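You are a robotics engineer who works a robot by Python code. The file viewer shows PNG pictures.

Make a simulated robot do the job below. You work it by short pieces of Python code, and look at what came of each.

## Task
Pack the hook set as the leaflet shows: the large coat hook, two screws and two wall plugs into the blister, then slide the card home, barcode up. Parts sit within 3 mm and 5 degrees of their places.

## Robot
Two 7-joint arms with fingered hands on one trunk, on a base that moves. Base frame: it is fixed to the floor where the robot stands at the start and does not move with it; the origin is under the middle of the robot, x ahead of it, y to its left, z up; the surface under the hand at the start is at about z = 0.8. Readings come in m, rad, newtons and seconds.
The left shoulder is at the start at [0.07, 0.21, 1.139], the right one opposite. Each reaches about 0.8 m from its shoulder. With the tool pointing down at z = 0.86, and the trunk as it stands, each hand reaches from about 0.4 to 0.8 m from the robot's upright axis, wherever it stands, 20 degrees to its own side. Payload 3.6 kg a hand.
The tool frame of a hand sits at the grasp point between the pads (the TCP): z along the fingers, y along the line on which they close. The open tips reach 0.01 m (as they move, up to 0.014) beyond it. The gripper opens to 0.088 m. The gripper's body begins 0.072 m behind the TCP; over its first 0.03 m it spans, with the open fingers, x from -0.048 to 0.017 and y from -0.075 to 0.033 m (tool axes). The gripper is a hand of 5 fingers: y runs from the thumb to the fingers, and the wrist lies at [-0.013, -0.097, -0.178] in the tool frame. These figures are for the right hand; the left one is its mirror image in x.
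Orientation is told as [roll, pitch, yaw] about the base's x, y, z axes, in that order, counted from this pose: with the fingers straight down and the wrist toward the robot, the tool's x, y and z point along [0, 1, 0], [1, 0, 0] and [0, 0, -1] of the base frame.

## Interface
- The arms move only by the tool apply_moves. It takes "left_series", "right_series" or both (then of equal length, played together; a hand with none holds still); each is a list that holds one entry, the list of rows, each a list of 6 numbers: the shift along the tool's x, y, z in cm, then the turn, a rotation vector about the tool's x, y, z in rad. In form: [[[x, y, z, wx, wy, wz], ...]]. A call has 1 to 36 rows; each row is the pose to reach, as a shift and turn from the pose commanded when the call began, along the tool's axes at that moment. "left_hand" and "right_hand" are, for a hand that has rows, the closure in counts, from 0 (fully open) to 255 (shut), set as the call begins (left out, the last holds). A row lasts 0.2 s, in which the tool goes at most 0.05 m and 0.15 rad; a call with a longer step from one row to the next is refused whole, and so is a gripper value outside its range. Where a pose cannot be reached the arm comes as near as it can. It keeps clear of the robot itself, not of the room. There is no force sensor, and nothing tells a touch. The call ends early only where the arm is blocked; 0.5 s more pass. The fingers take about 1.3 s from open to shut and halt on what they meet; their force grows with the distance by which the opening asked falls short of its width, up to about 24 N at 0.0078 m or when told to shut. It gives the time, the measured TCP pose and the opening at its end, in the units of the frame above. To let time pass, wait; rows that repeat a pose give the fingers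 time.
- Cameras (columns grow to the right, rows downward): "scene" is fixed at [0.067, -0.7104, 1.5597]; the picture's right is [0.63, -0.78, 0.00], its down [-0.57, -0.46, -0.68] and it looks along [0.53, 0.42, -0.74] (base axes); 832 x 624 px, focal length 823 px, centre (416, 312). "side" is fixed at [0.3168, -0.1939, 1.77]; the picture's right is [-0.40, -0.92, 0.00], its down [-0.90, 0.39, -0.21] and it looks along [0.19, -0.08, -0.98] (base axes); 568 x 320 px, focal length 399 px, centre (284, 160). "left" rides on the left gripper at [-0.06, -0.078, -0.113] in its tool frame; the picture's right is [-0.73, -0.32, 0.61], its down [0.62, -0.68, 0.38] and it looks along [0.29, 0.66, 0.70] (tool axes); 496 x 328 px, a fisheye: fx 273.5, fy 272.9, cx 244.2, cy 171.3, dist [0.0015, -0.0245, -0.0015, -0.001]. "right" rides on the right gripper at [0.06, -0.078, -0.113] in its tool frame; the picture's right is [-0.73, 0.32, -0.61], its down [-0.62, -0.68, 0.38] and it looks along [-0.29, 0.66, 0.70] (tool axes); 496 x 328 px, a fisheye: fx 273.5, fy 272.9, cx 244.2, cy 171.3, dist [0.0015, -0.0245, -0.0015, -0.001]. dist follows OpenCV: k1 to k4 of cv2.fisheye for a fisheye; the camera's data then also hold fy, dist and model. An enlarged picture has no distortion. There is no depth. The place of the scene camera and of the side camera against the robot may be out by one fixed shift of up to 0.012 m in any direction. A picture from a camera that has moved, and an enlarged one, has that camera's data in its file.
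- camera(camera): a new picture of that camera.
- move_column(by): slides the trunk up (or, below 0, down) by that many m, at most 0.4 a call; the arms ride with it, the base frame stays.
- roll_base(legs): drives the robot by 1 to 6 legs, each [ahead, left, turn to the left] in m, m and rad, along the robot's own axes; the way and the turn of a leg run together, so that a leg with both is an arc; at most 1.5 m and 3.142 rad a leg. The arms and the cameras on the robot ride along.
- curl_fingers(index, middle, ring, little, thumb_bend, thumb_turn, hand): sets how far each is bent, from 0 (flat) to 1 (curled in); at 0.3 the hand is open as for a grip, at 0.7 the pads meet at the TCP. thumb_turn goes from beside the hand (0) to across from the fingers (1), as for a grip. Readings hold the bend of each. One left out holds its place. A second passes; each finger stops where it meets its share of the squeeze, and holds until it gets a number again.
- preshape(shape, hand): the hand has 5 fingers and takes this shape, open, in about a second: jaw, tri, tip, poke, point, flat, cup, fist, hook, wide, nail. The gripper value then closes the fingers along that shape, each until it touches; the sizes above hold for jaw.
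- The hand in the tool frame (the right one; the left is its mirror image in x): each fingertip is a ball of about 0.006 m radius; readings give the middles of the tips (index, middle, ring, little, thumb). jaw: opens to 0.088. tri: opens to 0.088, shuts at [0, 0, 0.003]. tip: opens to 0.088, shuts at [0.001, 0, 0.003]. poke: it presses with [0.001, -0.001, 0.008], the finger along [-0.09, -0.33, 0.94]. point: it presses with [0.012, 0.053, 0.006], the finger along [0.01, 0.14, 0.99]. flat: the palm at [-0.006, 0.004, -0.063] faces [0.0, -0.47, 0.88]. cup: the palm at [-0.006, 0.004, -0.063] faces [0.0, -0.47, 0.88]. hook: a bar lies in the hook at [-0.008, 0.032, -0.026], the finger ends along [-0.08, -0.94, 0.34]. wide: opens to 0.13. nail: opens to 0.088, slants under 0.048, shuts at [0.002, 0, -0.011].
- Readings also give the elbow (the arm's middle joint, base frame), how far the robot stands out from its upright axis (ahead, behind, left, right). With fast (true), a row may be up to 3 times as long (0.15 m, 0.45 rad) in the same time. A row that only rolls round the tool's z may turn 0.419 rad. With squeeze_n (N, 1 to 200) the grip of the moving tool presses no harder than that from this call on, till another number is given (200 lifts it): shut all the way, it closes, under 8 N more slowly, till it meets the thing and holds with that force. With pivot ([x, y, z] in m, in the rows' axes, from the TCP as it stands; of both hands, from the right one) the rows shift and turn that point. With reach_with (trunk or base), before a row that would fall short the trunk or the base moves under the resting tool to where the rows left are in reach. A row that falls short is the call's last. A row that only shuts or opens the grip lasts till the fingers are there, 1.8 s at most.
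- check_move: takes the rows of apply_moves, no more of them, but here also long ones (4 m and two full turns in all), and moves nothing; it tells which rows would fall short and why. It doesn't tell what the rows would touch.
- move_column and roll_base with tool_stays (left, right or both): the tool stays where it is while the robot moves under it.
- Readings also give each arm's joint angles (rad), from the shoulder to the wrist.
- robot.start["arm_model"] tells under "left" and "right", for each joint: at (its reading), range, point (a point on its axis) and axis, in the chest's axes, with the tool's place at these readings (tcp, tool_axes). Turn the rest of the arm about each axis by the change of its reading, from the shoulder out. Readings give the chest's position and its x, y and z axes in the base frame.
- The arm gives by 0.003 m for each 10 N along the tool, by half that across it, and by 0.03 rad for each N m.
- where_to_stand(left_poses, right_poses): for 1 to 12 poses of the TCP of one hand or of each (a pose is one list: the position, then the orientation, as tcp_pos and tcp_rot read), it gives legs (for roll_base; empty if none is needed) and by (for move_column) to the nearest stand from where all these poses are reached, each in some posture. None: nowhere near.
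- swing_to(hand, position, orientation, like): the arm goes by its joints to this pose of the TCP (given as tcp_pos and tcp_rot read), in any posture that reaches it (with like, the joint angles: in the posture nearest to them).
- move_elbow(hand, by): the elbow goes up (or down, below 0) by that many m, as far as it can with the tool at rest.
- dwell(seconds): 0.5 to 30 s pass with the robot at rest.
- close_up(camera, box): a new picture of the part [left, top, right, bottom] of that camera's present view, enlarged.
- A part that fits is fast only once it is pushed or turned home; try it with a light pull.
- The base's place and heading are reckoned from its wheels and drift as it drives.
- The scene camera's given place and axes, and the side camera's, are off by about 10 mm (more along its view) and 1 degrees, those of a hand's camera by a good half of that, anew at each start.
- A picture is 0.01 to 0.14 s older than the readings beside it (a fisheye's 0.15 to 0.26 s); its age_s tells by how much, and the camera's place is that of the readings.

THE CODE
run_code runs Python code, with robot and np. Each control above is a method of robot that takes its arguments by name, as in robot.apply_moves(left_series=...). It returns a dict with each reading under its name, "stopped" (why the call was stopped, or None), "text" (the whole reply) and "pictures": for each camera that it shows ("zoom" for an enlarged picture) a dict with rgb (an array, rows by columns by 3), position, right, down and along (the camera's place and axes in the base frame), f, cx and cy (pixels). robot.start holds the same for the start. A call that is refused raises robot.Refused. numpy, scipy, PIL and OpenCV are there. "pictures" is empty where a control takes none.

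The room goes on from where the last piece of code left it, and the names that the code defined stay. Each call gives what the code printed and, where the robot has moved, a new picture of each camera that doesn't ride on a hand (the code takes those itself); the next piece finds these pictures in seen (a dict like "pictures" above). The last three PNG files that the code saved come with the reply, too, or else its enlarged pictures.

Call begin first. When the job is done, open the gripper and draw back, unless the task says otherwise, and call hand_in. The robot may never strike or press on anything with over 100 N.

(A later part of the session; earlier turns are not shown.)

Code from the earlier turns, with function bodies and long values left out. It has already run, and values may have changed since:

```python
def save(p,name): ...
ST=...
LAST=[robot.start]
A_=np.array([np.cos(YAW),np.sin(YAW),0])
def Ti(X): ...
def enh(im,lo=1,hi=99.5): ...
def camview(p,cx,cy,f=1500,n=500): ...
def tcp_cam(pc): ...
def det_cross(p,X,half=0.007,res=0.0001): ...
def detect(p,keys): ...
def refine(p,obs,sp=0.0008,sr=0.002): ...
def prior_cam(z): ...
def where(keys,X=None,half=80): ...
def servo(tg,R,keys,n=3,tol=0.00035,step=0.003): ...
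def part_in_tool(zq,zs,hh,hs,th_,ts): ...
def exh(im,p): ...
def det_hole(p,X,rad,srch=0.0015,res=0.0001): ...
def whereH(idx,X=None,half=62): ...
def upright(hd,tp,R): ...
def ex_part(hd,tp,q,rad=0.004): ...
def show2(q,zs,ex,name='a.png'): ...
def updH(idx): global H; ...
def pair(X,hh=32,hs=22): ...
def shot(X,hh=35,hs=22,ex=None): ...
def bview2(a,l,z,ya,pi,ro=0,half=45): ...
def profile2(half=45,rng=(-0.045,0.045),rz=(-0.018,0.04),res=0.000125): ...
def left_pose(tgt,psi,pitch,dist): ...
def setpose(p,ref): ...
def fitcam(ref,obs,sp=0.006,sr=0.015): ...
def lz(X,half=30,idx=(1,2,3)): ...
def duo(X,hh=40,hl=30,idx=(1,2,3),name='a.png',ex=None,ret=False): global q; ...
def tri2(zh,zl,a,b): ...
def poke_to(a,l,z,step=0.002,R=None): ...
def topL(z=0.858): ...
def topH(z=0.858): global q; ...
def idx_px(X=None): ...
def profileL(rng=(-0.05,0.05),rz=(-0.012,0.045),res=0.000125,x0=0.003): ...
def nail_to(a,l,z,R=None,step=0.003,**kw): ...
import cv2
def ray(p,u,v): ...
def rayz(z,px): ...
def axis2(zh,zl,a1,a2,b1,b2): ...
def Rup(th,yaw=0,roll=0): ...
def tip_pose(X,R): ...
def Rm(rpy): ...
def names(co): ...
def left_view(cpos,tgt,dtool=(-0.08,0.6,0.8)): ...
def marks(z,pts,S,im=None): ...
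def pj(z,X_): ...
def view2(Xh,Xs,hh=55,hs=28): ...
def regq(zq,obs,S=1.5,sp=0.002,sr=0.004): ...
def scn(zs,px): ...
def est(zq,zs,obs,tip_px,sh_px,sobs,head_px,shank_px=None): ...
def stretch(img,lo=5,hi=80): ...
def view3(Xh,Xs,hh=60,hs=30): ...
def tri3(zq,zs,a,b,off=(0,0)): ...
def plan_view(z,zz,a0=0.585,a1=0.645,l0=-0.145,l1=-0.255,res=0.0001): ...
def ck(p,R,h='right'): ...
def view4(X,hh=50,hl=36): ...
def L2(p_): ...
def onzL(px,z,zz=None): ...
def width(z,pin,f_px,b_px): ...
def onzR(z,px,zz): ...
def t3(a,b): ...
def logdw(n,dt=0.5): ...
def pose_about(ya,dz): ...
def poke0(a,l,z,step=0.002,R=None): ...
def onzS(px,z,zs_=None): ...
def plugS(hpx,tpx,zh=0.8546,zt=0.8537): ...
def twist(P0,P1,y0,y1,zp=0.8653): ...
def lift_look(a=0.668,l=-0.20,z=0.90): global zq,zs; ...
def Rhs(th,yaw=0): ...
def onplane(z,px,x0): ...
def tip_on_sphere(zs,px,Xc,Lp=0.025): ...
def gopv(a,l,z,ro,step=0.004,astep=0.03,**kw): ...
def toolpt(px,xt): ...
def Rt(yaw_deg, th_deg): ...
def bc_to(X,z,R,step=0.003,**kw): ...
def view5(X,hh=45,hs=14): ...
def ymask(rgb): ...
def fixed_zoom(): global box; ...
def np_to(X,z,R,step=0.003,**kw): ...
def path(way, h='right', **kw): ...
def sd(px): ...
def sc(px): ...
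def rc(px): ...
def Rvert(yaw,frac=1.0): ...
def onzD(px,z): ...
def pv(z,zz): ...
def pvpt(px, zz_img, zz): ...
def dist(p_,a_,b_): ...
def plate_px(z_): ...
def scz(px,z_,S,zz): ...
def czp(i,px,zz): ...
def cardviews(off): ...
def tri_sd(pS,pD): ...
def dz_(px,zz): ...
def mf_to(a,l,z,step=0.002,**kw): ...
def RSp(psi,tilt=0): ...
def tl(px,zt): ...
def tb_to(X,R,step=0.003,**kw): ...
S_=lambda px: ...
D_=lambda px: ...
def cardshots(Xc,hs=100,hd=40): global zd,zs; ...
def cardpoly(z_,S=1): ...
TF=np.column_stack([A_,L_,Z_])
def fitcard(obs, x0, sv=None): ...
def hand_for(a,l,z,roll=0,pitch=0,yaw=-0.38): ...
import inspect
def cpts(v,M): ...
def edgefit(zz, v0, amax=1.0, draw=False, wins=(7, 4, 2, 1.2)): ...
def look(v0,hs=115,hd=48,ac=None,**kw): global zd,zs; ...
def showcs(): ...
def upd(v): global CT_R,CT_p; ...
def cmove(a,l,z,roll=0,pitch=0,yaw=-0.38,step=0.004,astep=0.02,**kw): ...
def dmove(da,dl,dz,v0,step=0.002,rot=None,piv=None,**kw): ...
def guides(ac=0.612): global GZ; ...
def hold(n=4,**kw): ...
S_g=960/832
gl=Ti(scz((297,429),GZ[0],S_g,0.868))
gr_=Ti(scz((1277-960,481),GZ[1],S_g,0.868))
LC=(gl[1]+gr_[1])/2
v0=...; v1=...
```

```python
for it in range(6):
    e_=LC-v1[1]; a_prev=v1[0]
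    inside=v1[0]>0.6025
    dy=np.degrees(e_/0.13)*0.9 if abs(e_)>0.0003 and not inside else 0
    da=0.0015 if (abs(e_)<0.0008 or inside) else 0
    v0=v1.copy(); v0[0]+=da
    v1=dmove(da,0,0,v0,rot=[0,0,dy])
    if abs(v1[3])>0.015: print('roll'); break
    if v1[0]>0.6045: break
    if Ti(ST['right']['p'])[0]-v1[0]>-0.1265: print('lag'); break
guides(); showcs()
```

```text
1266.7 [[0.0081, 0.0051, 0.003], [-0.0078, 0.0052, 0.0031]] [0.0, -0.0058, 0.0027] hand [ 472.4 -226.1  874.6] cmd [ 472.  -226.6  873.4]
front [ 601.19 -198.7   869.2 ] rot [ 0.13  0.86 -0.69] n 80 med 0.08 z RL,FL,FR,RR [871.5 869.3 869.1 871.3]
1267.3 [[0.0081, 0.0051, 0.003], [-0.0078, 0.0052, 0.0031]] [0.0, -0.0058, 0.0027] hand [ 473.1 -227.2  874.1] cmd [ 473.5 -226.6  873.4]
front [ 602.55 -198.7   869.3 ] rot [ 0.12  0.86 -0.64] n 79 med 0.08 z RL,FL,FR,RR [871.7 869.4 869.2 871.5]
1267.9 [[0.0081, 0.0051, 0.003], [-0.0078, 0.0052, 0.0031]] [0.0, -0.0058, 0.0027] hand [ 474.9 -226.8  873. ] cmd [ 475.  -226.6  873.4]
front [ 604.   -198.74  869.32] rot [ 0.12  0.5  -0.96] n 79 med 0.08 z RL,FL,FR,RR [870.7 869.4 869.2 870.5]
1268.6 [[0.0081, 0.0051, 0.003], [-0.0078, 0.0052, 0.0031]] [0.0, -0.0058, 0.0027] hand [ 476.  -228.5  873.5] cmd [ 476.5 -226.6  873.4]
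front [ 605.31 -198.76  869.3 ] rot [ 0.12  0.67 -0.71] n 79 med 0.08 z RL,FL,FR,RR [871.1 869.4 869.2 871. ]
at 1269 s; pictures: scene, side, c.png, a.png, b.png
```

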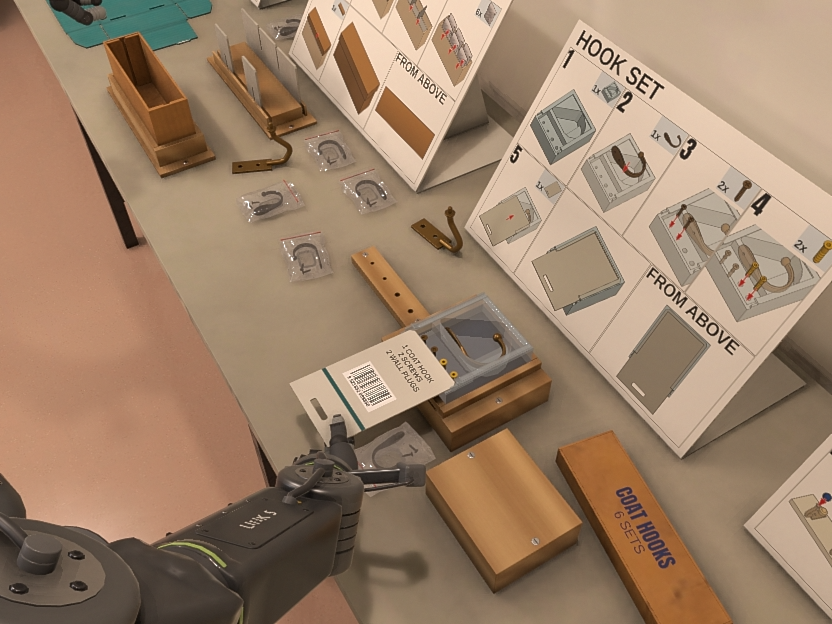

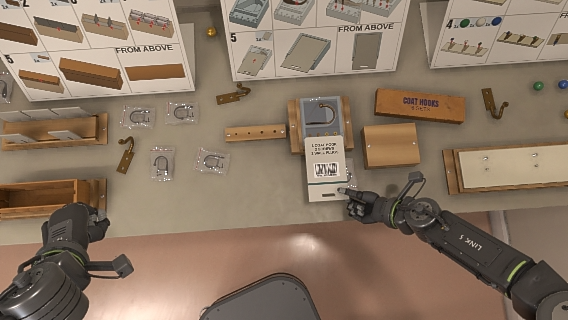

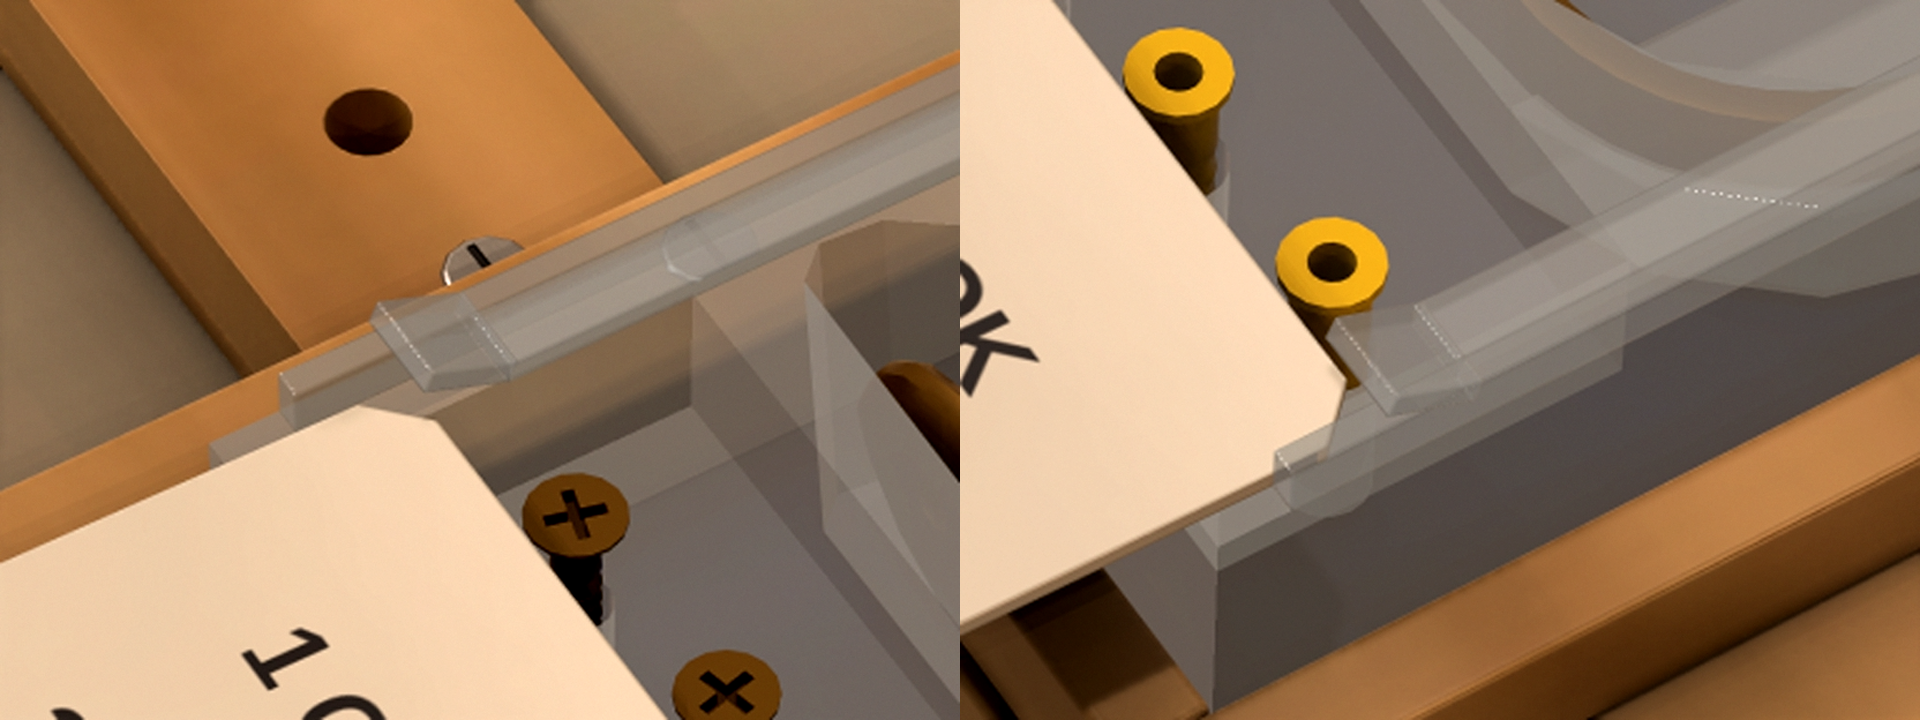

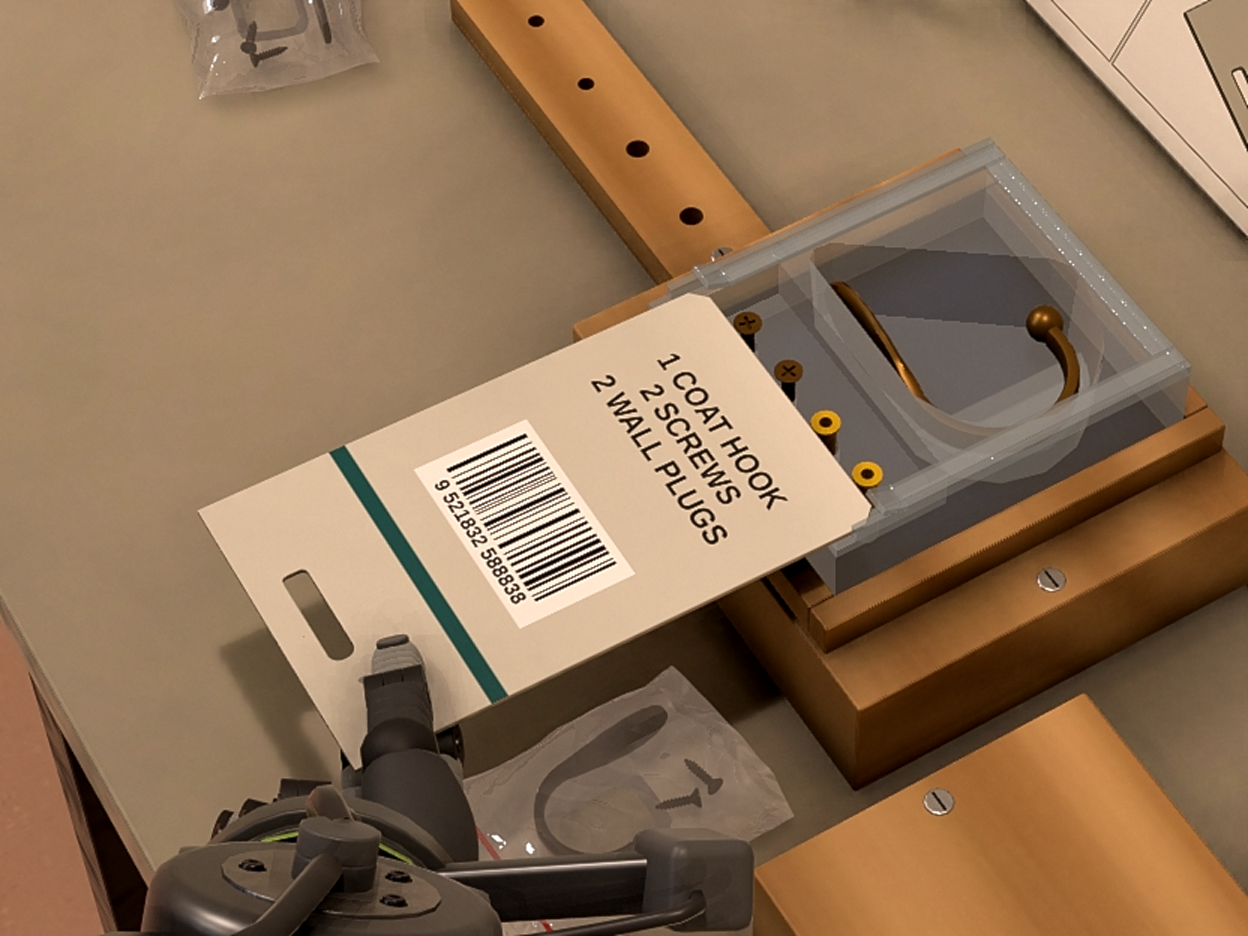

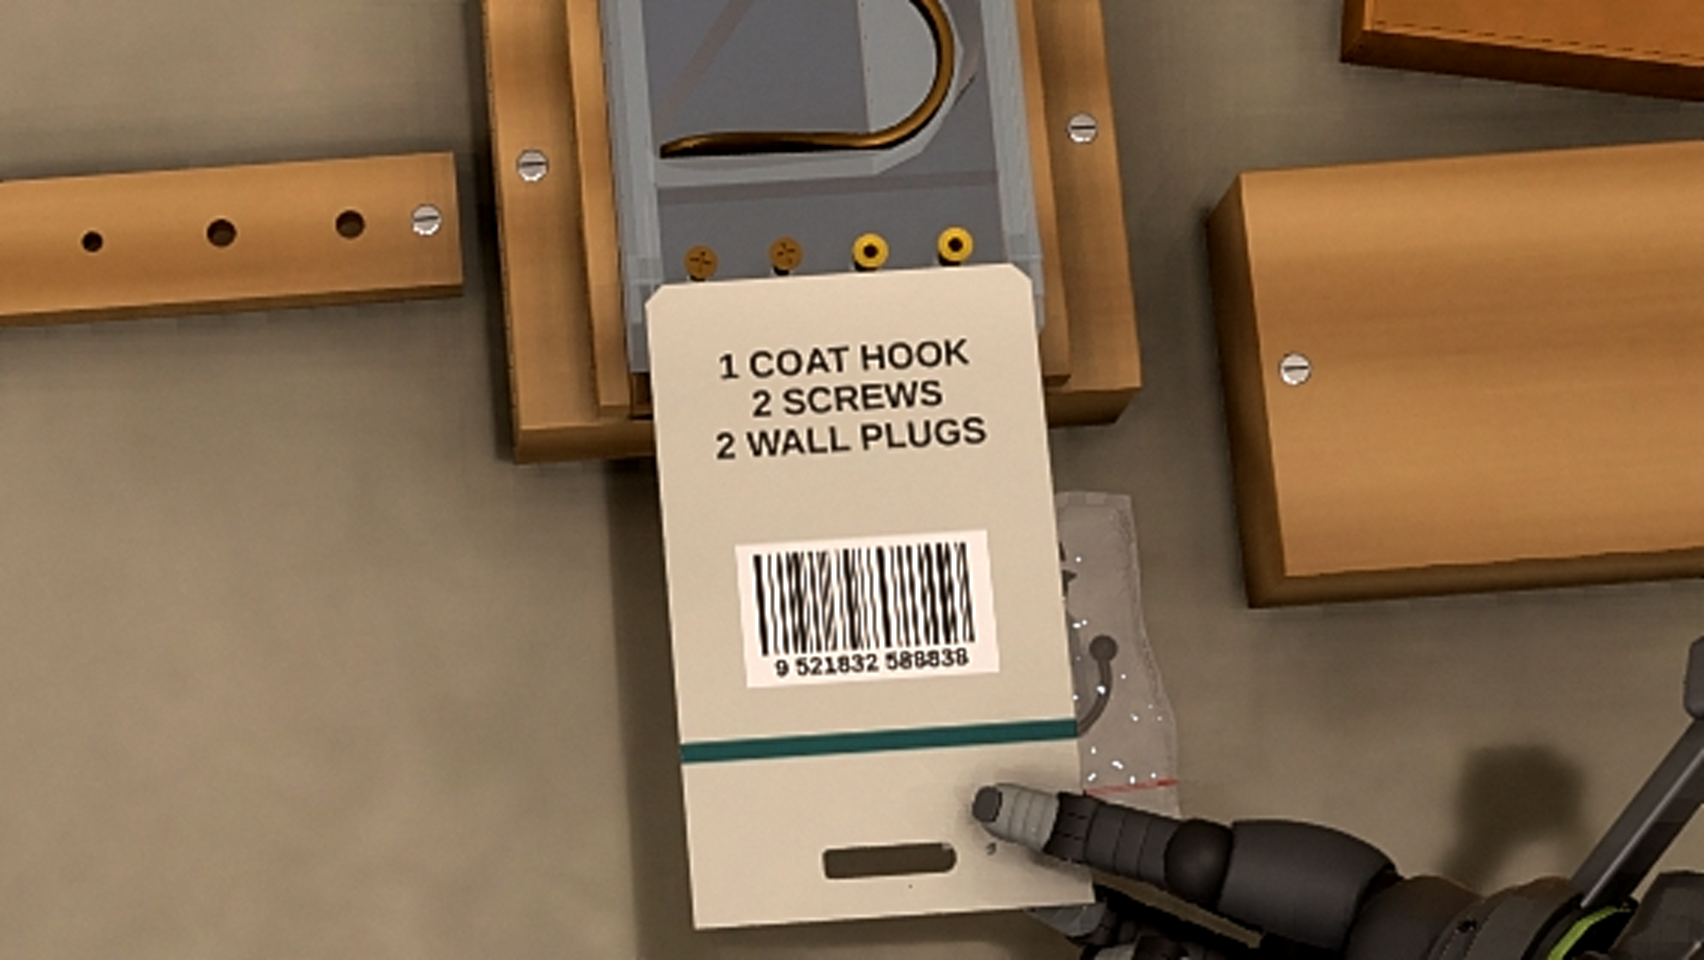

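```python
src=inspect.getsource(edgefit).replace("if Ti(X[i_])[0]>amax: continue","if Ti(X[i_])[0]>amax and abs(Ms[i_][1])>0.036: continue")
exec(src)
OFF=v1[0]-Ti(ST['right']['p'])[0]; print(OFF)
def feed(n,da,dz0=0,lagmax=0.0018):
    global v1
    for it in range(n):
        v0=v1.copy(); v0[0]+=da
        v1=dmove(da,-0.0066*da,dz0 if it==0 else 0,v0,step=0.0015,amax=0.594,wins=(4,2,1.2))
        lag=Ti(ST['right']['p'])[0]+OFF-v1[0]; print('   lag',round(lag*1e3,2))
        if lag>lagmax or abs(v1[3])>0.015: print('stop'); return False
    return True
feed(5,0.003,-0.0007)
guides(0.618); showcs()
```

```text
0.12885716604065262
1269.5 [[0.0081, 0.0051, 0.003], [-0.0078, 0.0052, 0.0031]] [0.0, -0.0058, 0.0027] hand [ 477.7 -226.5  873.9] cmd [ 479.5 -226.6  872.7]
front [ 608.21 -198.79  869.3 ] rot [ 0.13  0.39 -0.83] n 71 med 0.09 z RL,FL,FR,RR [870.4 869.4 869.2 870.2]
   lag 0.1
1270.3 [[0.0081, 0.0051, 0.003], [-0.0078, 0.0052, 0.0031]] [0.0, -0.0058, 0.0027] hand [ 481.  -226.7  873.3] cmd [ 482.5 -226.6  872.7]
front [ 611.28 -198.85  869.32] rot [ 0.13  0.44 -1.01] n 71 med 0.08 z RL,FL,FR,RR [870.6 869.4 869.2 870.4]
   lag 0.03
1271.2 [[0.0081, 0.0051, 0.003], [-0.0078, 0.0052, 0.0031]] [0.0, -0.0058, 0.0027] hand [ 485.2 -226.6  874. ] cmd [ 485.5 -226.6  872.7]
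front [ 614.2  -197.7   869.36] rot [ 0.14  0.49 -0.37] n 69 med 0.08 z RL,FL,FR,RR [870.8 869.5 869.3 870.5]
   lag 0.11
1272.2 [[0.0081, 0.0051, 0.003], [-0.0078, 0.0052, 0.0031]] [0.0, -0.0058, 0.0027] hand [ 488.1 -227.   873.7] cmd [ 488.5 -226.7  872.7]
front [ 617.75 -197.66  869.49] rot [ 0.11  0.23 -0.25] n 67 med 0.07 z RL,FL,FR,RR [870.2 869.6 869.4 870. ]
   lag -0.44
1273.2 [[0.0081, 0.0051, 0.003], [-0.0078, 0.0052, 0.0031]] [0.0, -0.0058, 0.0027] hand [ 492.5 -226.4  873. ] cmd [ 491.5 -226.7  872.7]
front [ 620.4  -197.69  869.46] rot [ 0.12  0.37 -0.24] n 67 med 0.1 z RL,FL,FR,RR [870.5 869.5 869.4 870.3]
   lag -0.09
at 1273 s; pictures: scene, side, c.png, a.png, b.png
```

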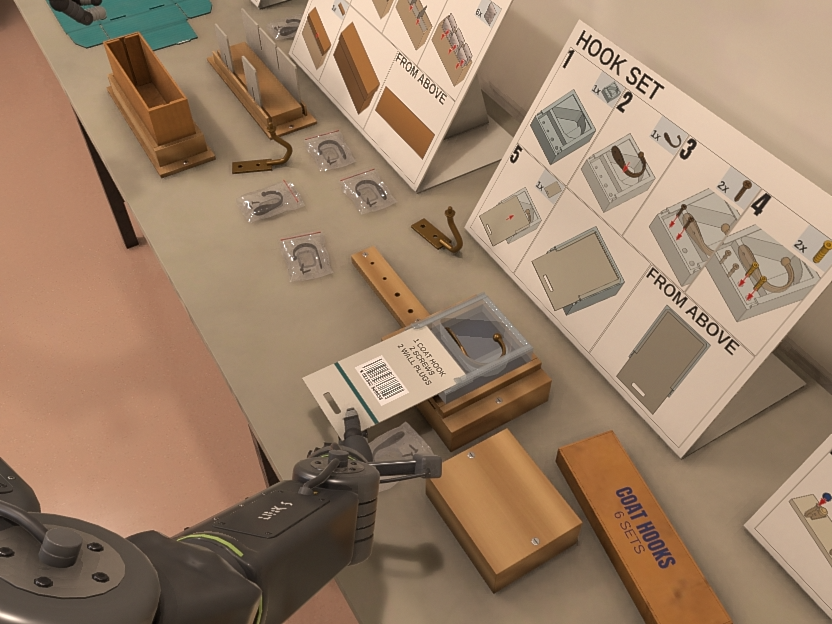

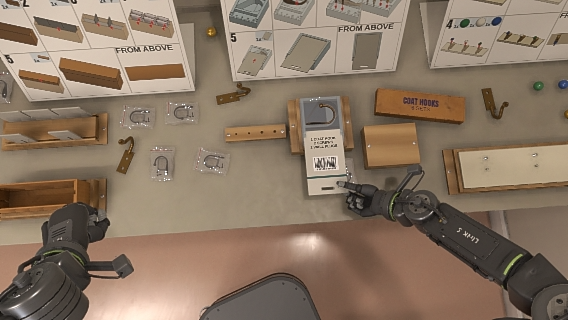

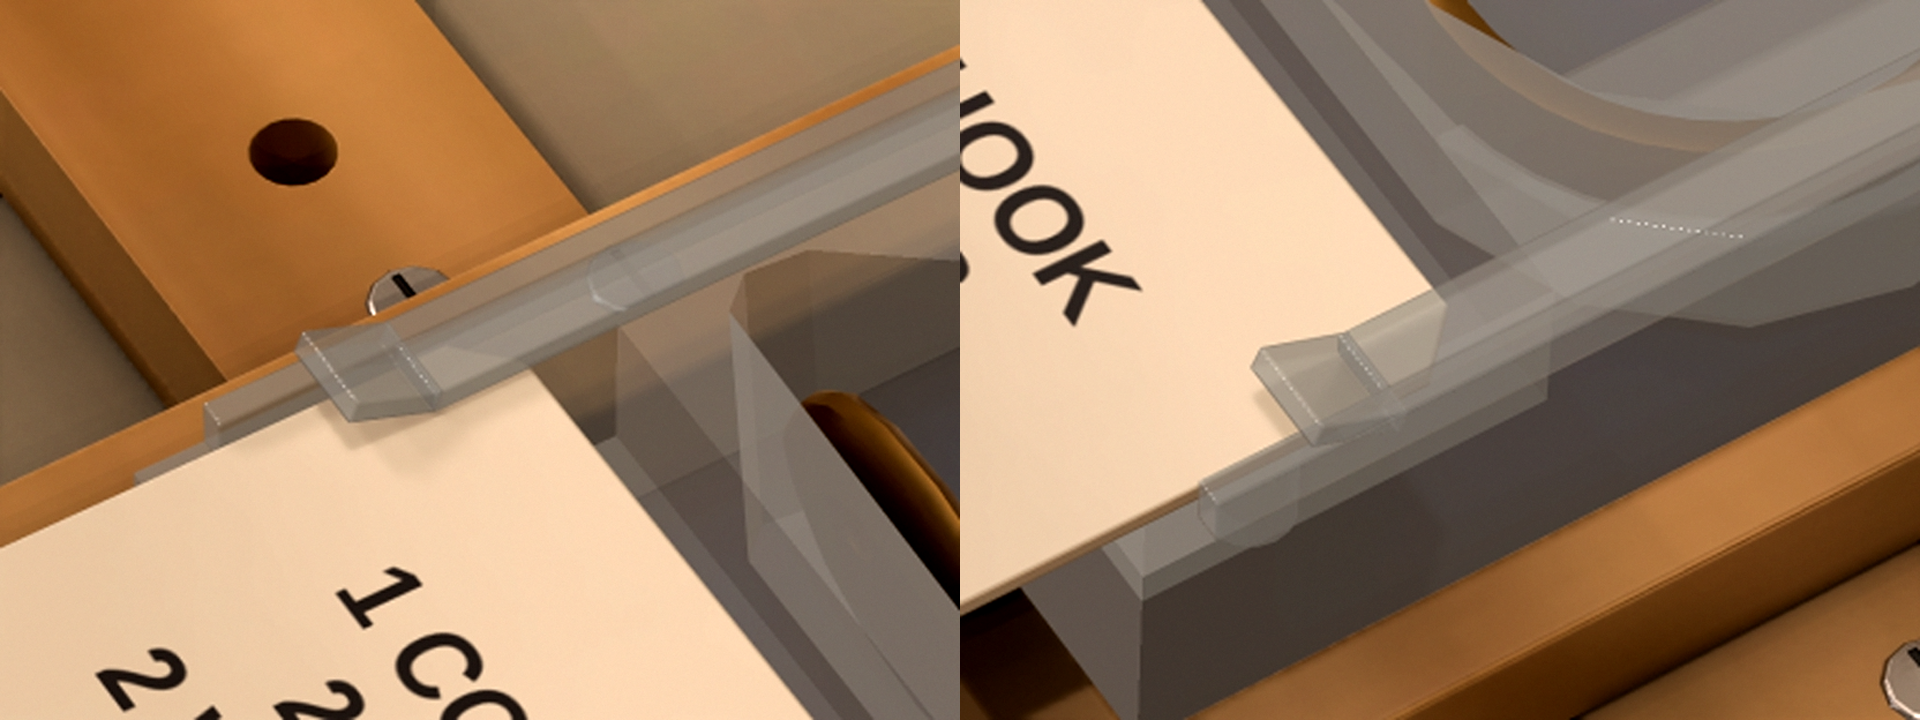

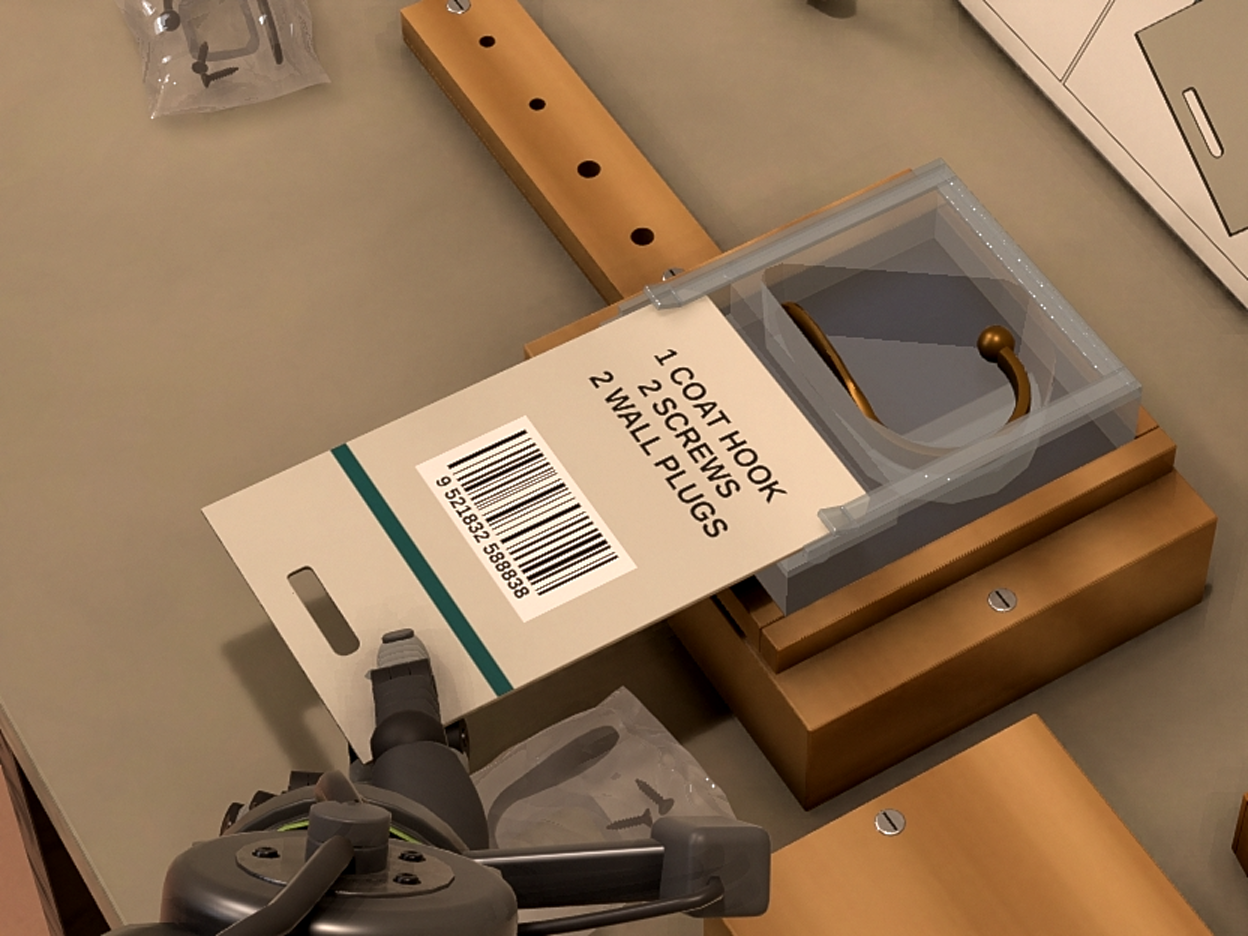

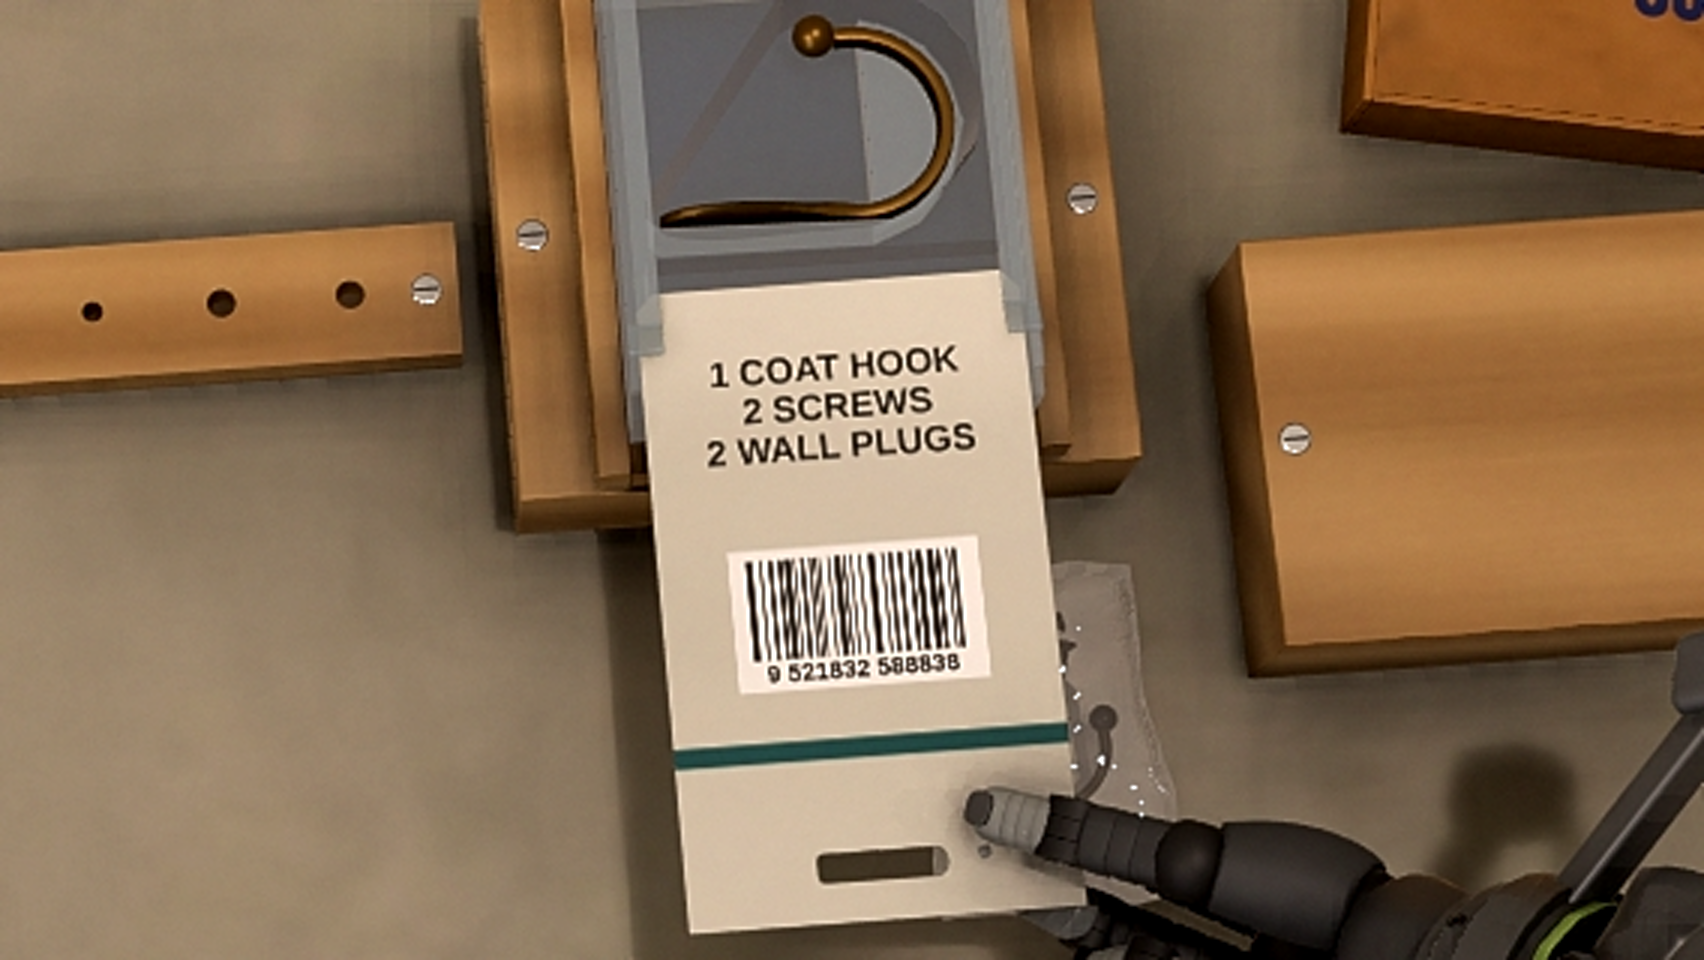

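```python
ok=feed(5,0.003,-0.0003)
if ok: ok=feed(5,0.004)
guides(0.64); showcs()
```

```text
1274.1 [[0.0081, 0.0051, 0.003], [-0.0078, 0.0052, 0.0031]] [0.0, -0.0058, 0.0027] hand [ 494.  -226.5  872.8] cmd [ 494.5 -226.7  872.4]
front [ 623.64 -197.74  869.54] rot [ 0.13  0.02 -0.36] n 65 med 0.08 z RL,FL,FR,RR [869.7 869.6 869.4 869.5]
   lag -0.33
1275.1 [[0.0081, 0.0051, 0.003], [-0.0078, 0.0052, 0.0031]] [0.0, -0.0058, 0.0027] hand [ 496.7 -226.3  872.2] cmd [ 497.5 -226.7  872.4]
front [ 626.74 -197.79  869.56] rot [ 0.11  0.22 -0.45] n 63 med 0.09 z RL,FL,FR,RR [870.2 869.6 869.5 870. ]
   lag -0.43
1275.9 [[0.0076, 0.0045, 0.003], [-0.0078, 0.0052, 0.0031]] [0.0, -0.0058, 0.0027] hand [ 500.2 -226.9  873.4] cmd [ 500.5 -226.7  872.4]
front [ 629.51 -197.77  869.5 ] rot [ 0.13  0.4  -0.44] n 62 med 0.11 z RL,FL,FR,RR [870.7 869.6 869.4 870.5]
   lag -0.2
1276.9 [[0.0076, 0.0045, 0.003], [-0.0078, 0.0052, 0.0031]] [0.0, -0.0058, 0.0027] hand [ 504.6 -227.3  872.4] cmd [ 503.5 -226.8  872.4]
front [ 632.9  -197.71  869.52] rot [ 0.13 -0.07 -0.33] n 58 med 0.09 z RL,FL,FR,RR [869.4 869.6 869.4 869.2]
   lag -0.59
1278.0 [[0.0076, 0.0045, 0.003], [-0.0078, 0.0052, 0.0031]] [0.0, -0.0058, 0.0027] hand [ 506.3 -227.7  872.7] cmd [ 506.5 -226.8  872.4]
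front [ 636.47 -197.75  869.72] rot [ 0.13  0.03 -0.13] n 59 med 0.09 z RL,FL,FR,RR [869.9 869.8 869.6 869.7]
   lag -1.16
1278.9 [[0.0083, 0.0039, 0.0028], [-0.0078, 0.0052, 0.0031]] [-0.0001, -0.0061, 0.0017] hand [ 509.1 -226.3  872.1] cmd [ 510.5 -226.8  872.4]
front [ 639.49 -197.91  869.9 ] rot [-0.14  0.08 -0.32] n 57 med 0.11 z RL,FL,FR,RR [870.  869.8 870.  870.2]
   lag -0.18
1279.8 [[0.0083, 0.0039, 0.0028], [-0.0078, 0.0052, 0.0031]] [-0.0001, -0.0061, 0.0017] hand [ 515.6 -226.   871.5] cmd [ 514.5 -226.8  872.4]
front [ 643.85 -197.86  869.89] rot [-0.14  0.1  -0.37] n 57 med 0.13 z RL,FL,FR,RR [870.  869.8 870.  870.3]
   lag -0.54
1280.9 [[0.0083, 0.0039, 0.0028], [-0.0078, 0.0052, 0.0031]] [-0.0001, -0.0061, 0.0017] hand [ 518.1 -227.9  872.9] cmd [ 518.5 -226.9  872.4]
front [ 648.04 -197.97  869.82] rot [-0.04  0.28 -0.25] n 54 med 0.12 z RL,FL,FR,RR [870.5 869.8 869.8 870.6]
   lag -0.73
1281.7 [[0.0083, 0.0039, 0.0028], [-0.0078, 0.0052, 0.0031]] [-0.0001, -0.0061, 0.0017] hand [ 521.3 -226.9  871.7] cmd [ 522.5 -226.9  872.4]
front [ 651.58 -197.99  870.03] rot [-0.15 -0.12 -0.39] n 54 med 0.12 z RL,FL,FR,RR [869.6 869.9 870.1 869.8]
   lag -0.27
1282.8 [[0.0068, 0.0044, 0.0022], [-0.0067, 0.0056, 0.0026]] [-0.0001, -0.0061, 0.0017] hand [ 526.1 -227.3  871.5] cmd [ 526.5 -226.9  872.4]
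front [ 656.03 -198.1   870.17] rot [-0.14 -0.06 -0.57] n 50 med 0.13 z RL,FL,FR,RR [869.9 870.1 870.3 870.1]
   lag -0.72
at 1283 s; pictures: scene, side, c.png, a.png, b.png
```

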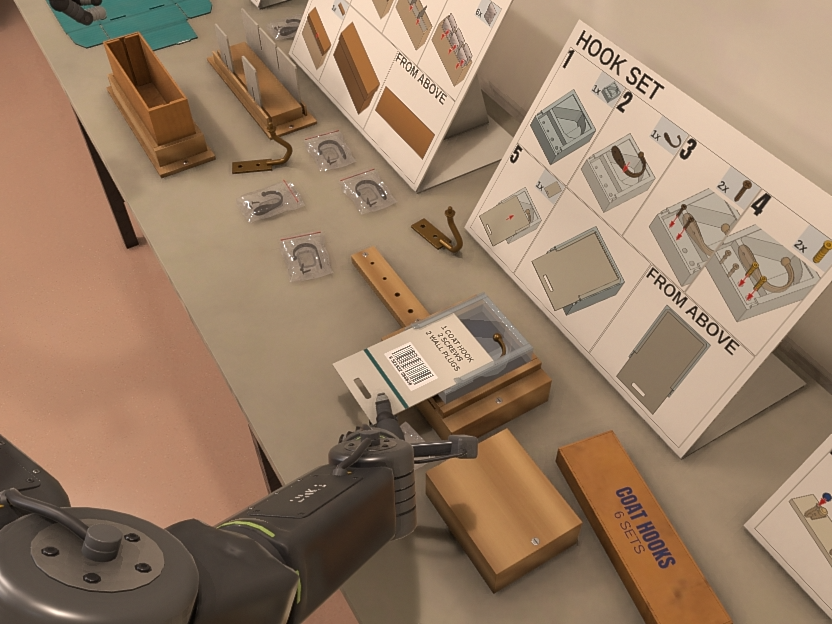

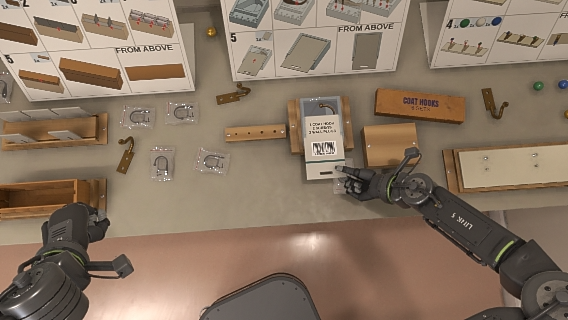

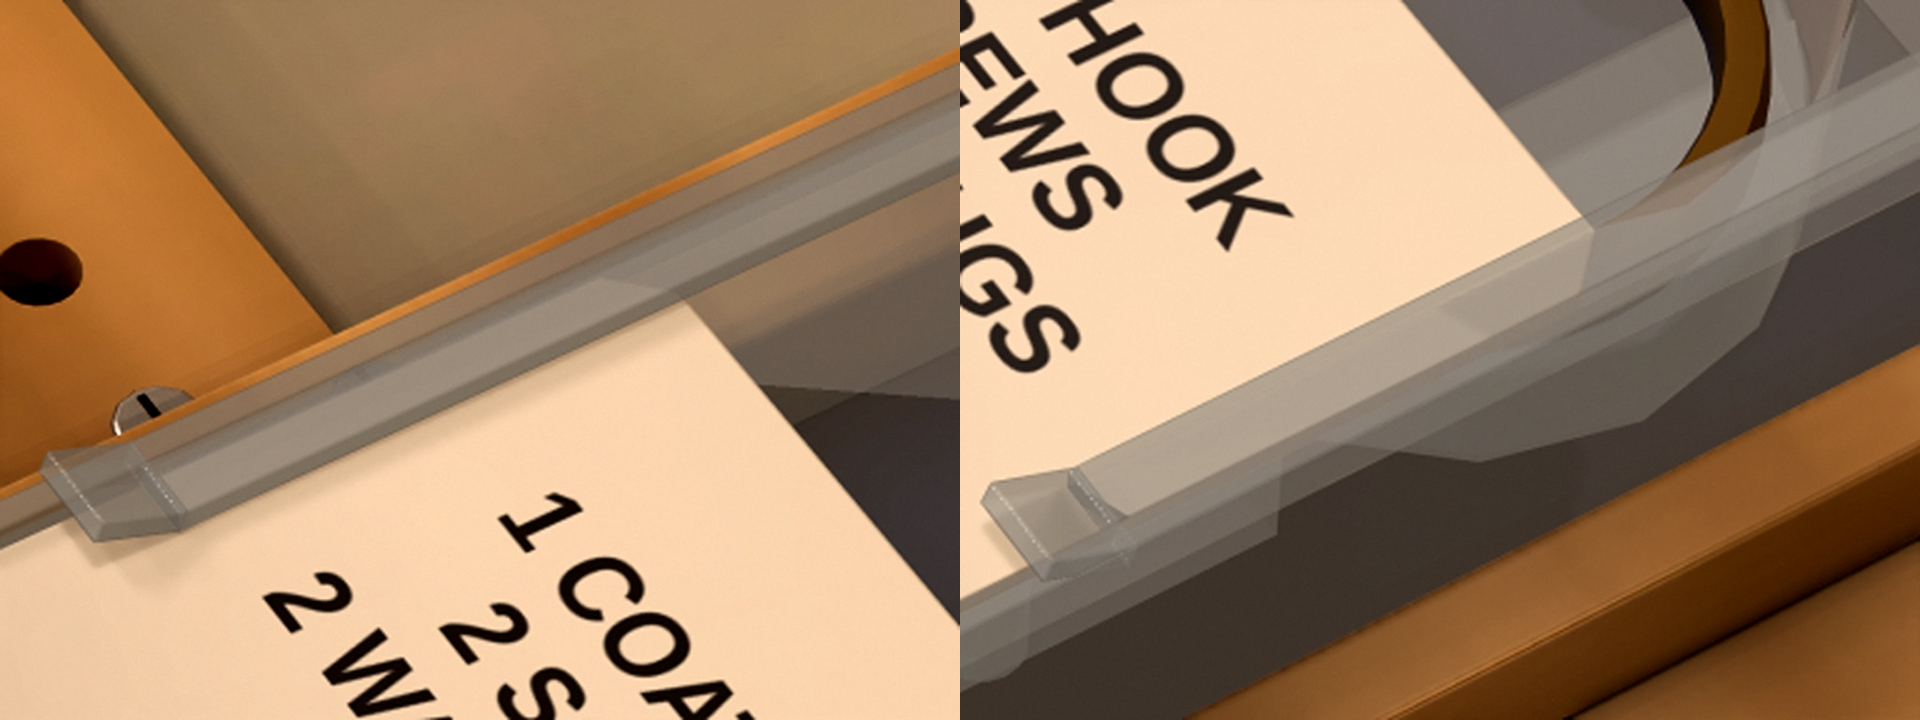

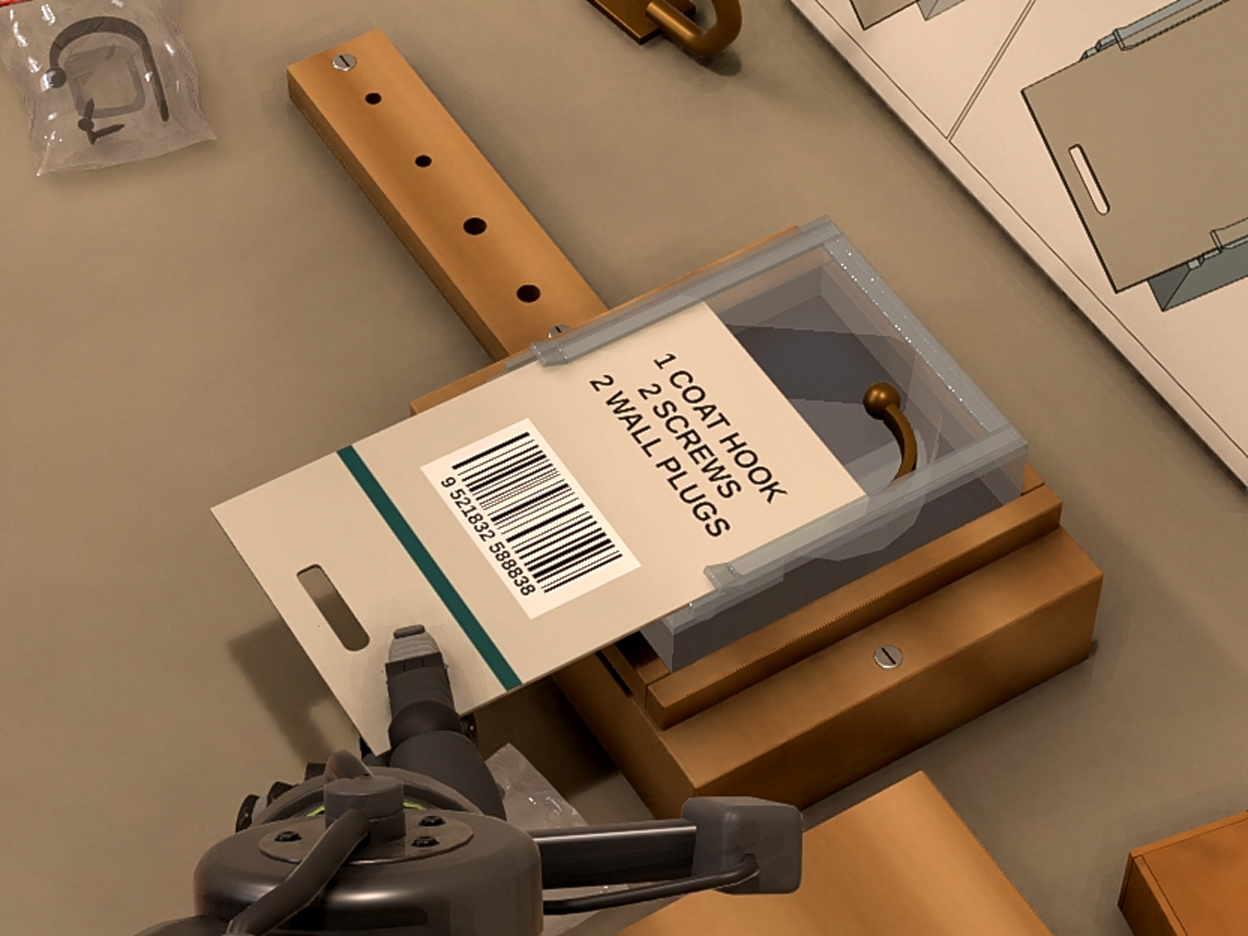

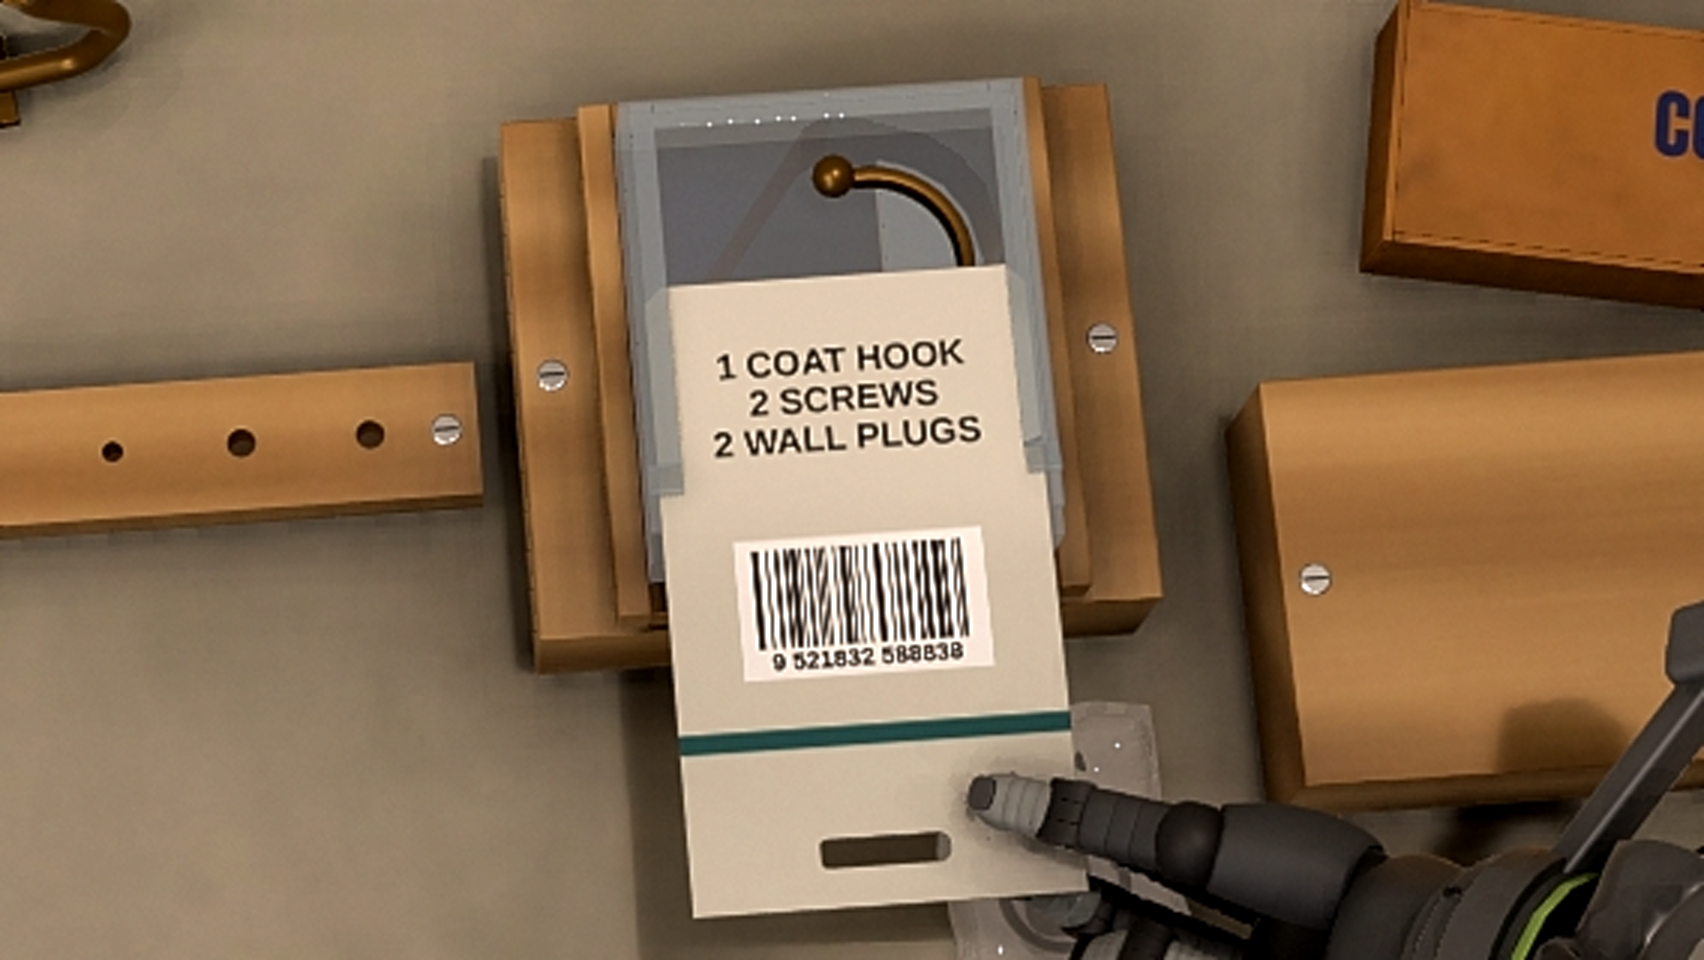

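```python
zr=robot.camera(camera='right')['pictures']['right']
save(cv2.resize(enh(zr['rgb']),(1488,984),interpolation=cv2.INTER_CUBIC),'c.png')
pc,Rc=ST['right']['p'],ST['right']['R']
print((TF.T@Rc).round(3))
for nm,pt in [('body+x+y',[0.017,0.033,-0.072]),('body+x+y2',[0.017,0.033,-0.102]),('knuckle',[0.02,0.045,-0.05]),('knuckle2',[0.02,0.04,-0.03]),('pip',[0.02,0.03,-0.015]),('tip',[0.015,0.012,0.003]),('little',[-0.045,0.04,-0.06]),('wrist',[-0.013,-0.097,-0.178])]:
    print(nm,(Ti(pc+Rc@np.array(pt))*1e3).round(0))
print(LAST[0]['right_joint angles'])
for a_ in (0.01,0.02,0.03,0.045): print(a_,ck(pc+A_*a_,Rc))
```

```text
[[ 0.882 -0.109  0.459]
 [-0.47  -0.107  0.876]
 [-0.046 -0.988 -0.145]]
body+x+y [ 505. -302.  849.]
body+x+y2 [ 491. -328.  854.]
knuckle [ 516. -285.  834.]
knuckle2 [ 526. -267.  836.]
pip [ 534. -253.  844.]
tip [ 540. -233.  859.]
little [ 455. -263.  844.]
wrist [ 444. -366.  995.]
[0.302, 1.784, -1.005, 1.927, -0.393, 0.401, -1.536]
0.01 ok
0.02 ok
0.03 ok
0.045 ok
at 1283 s; pictures: scene, side, c.png
```

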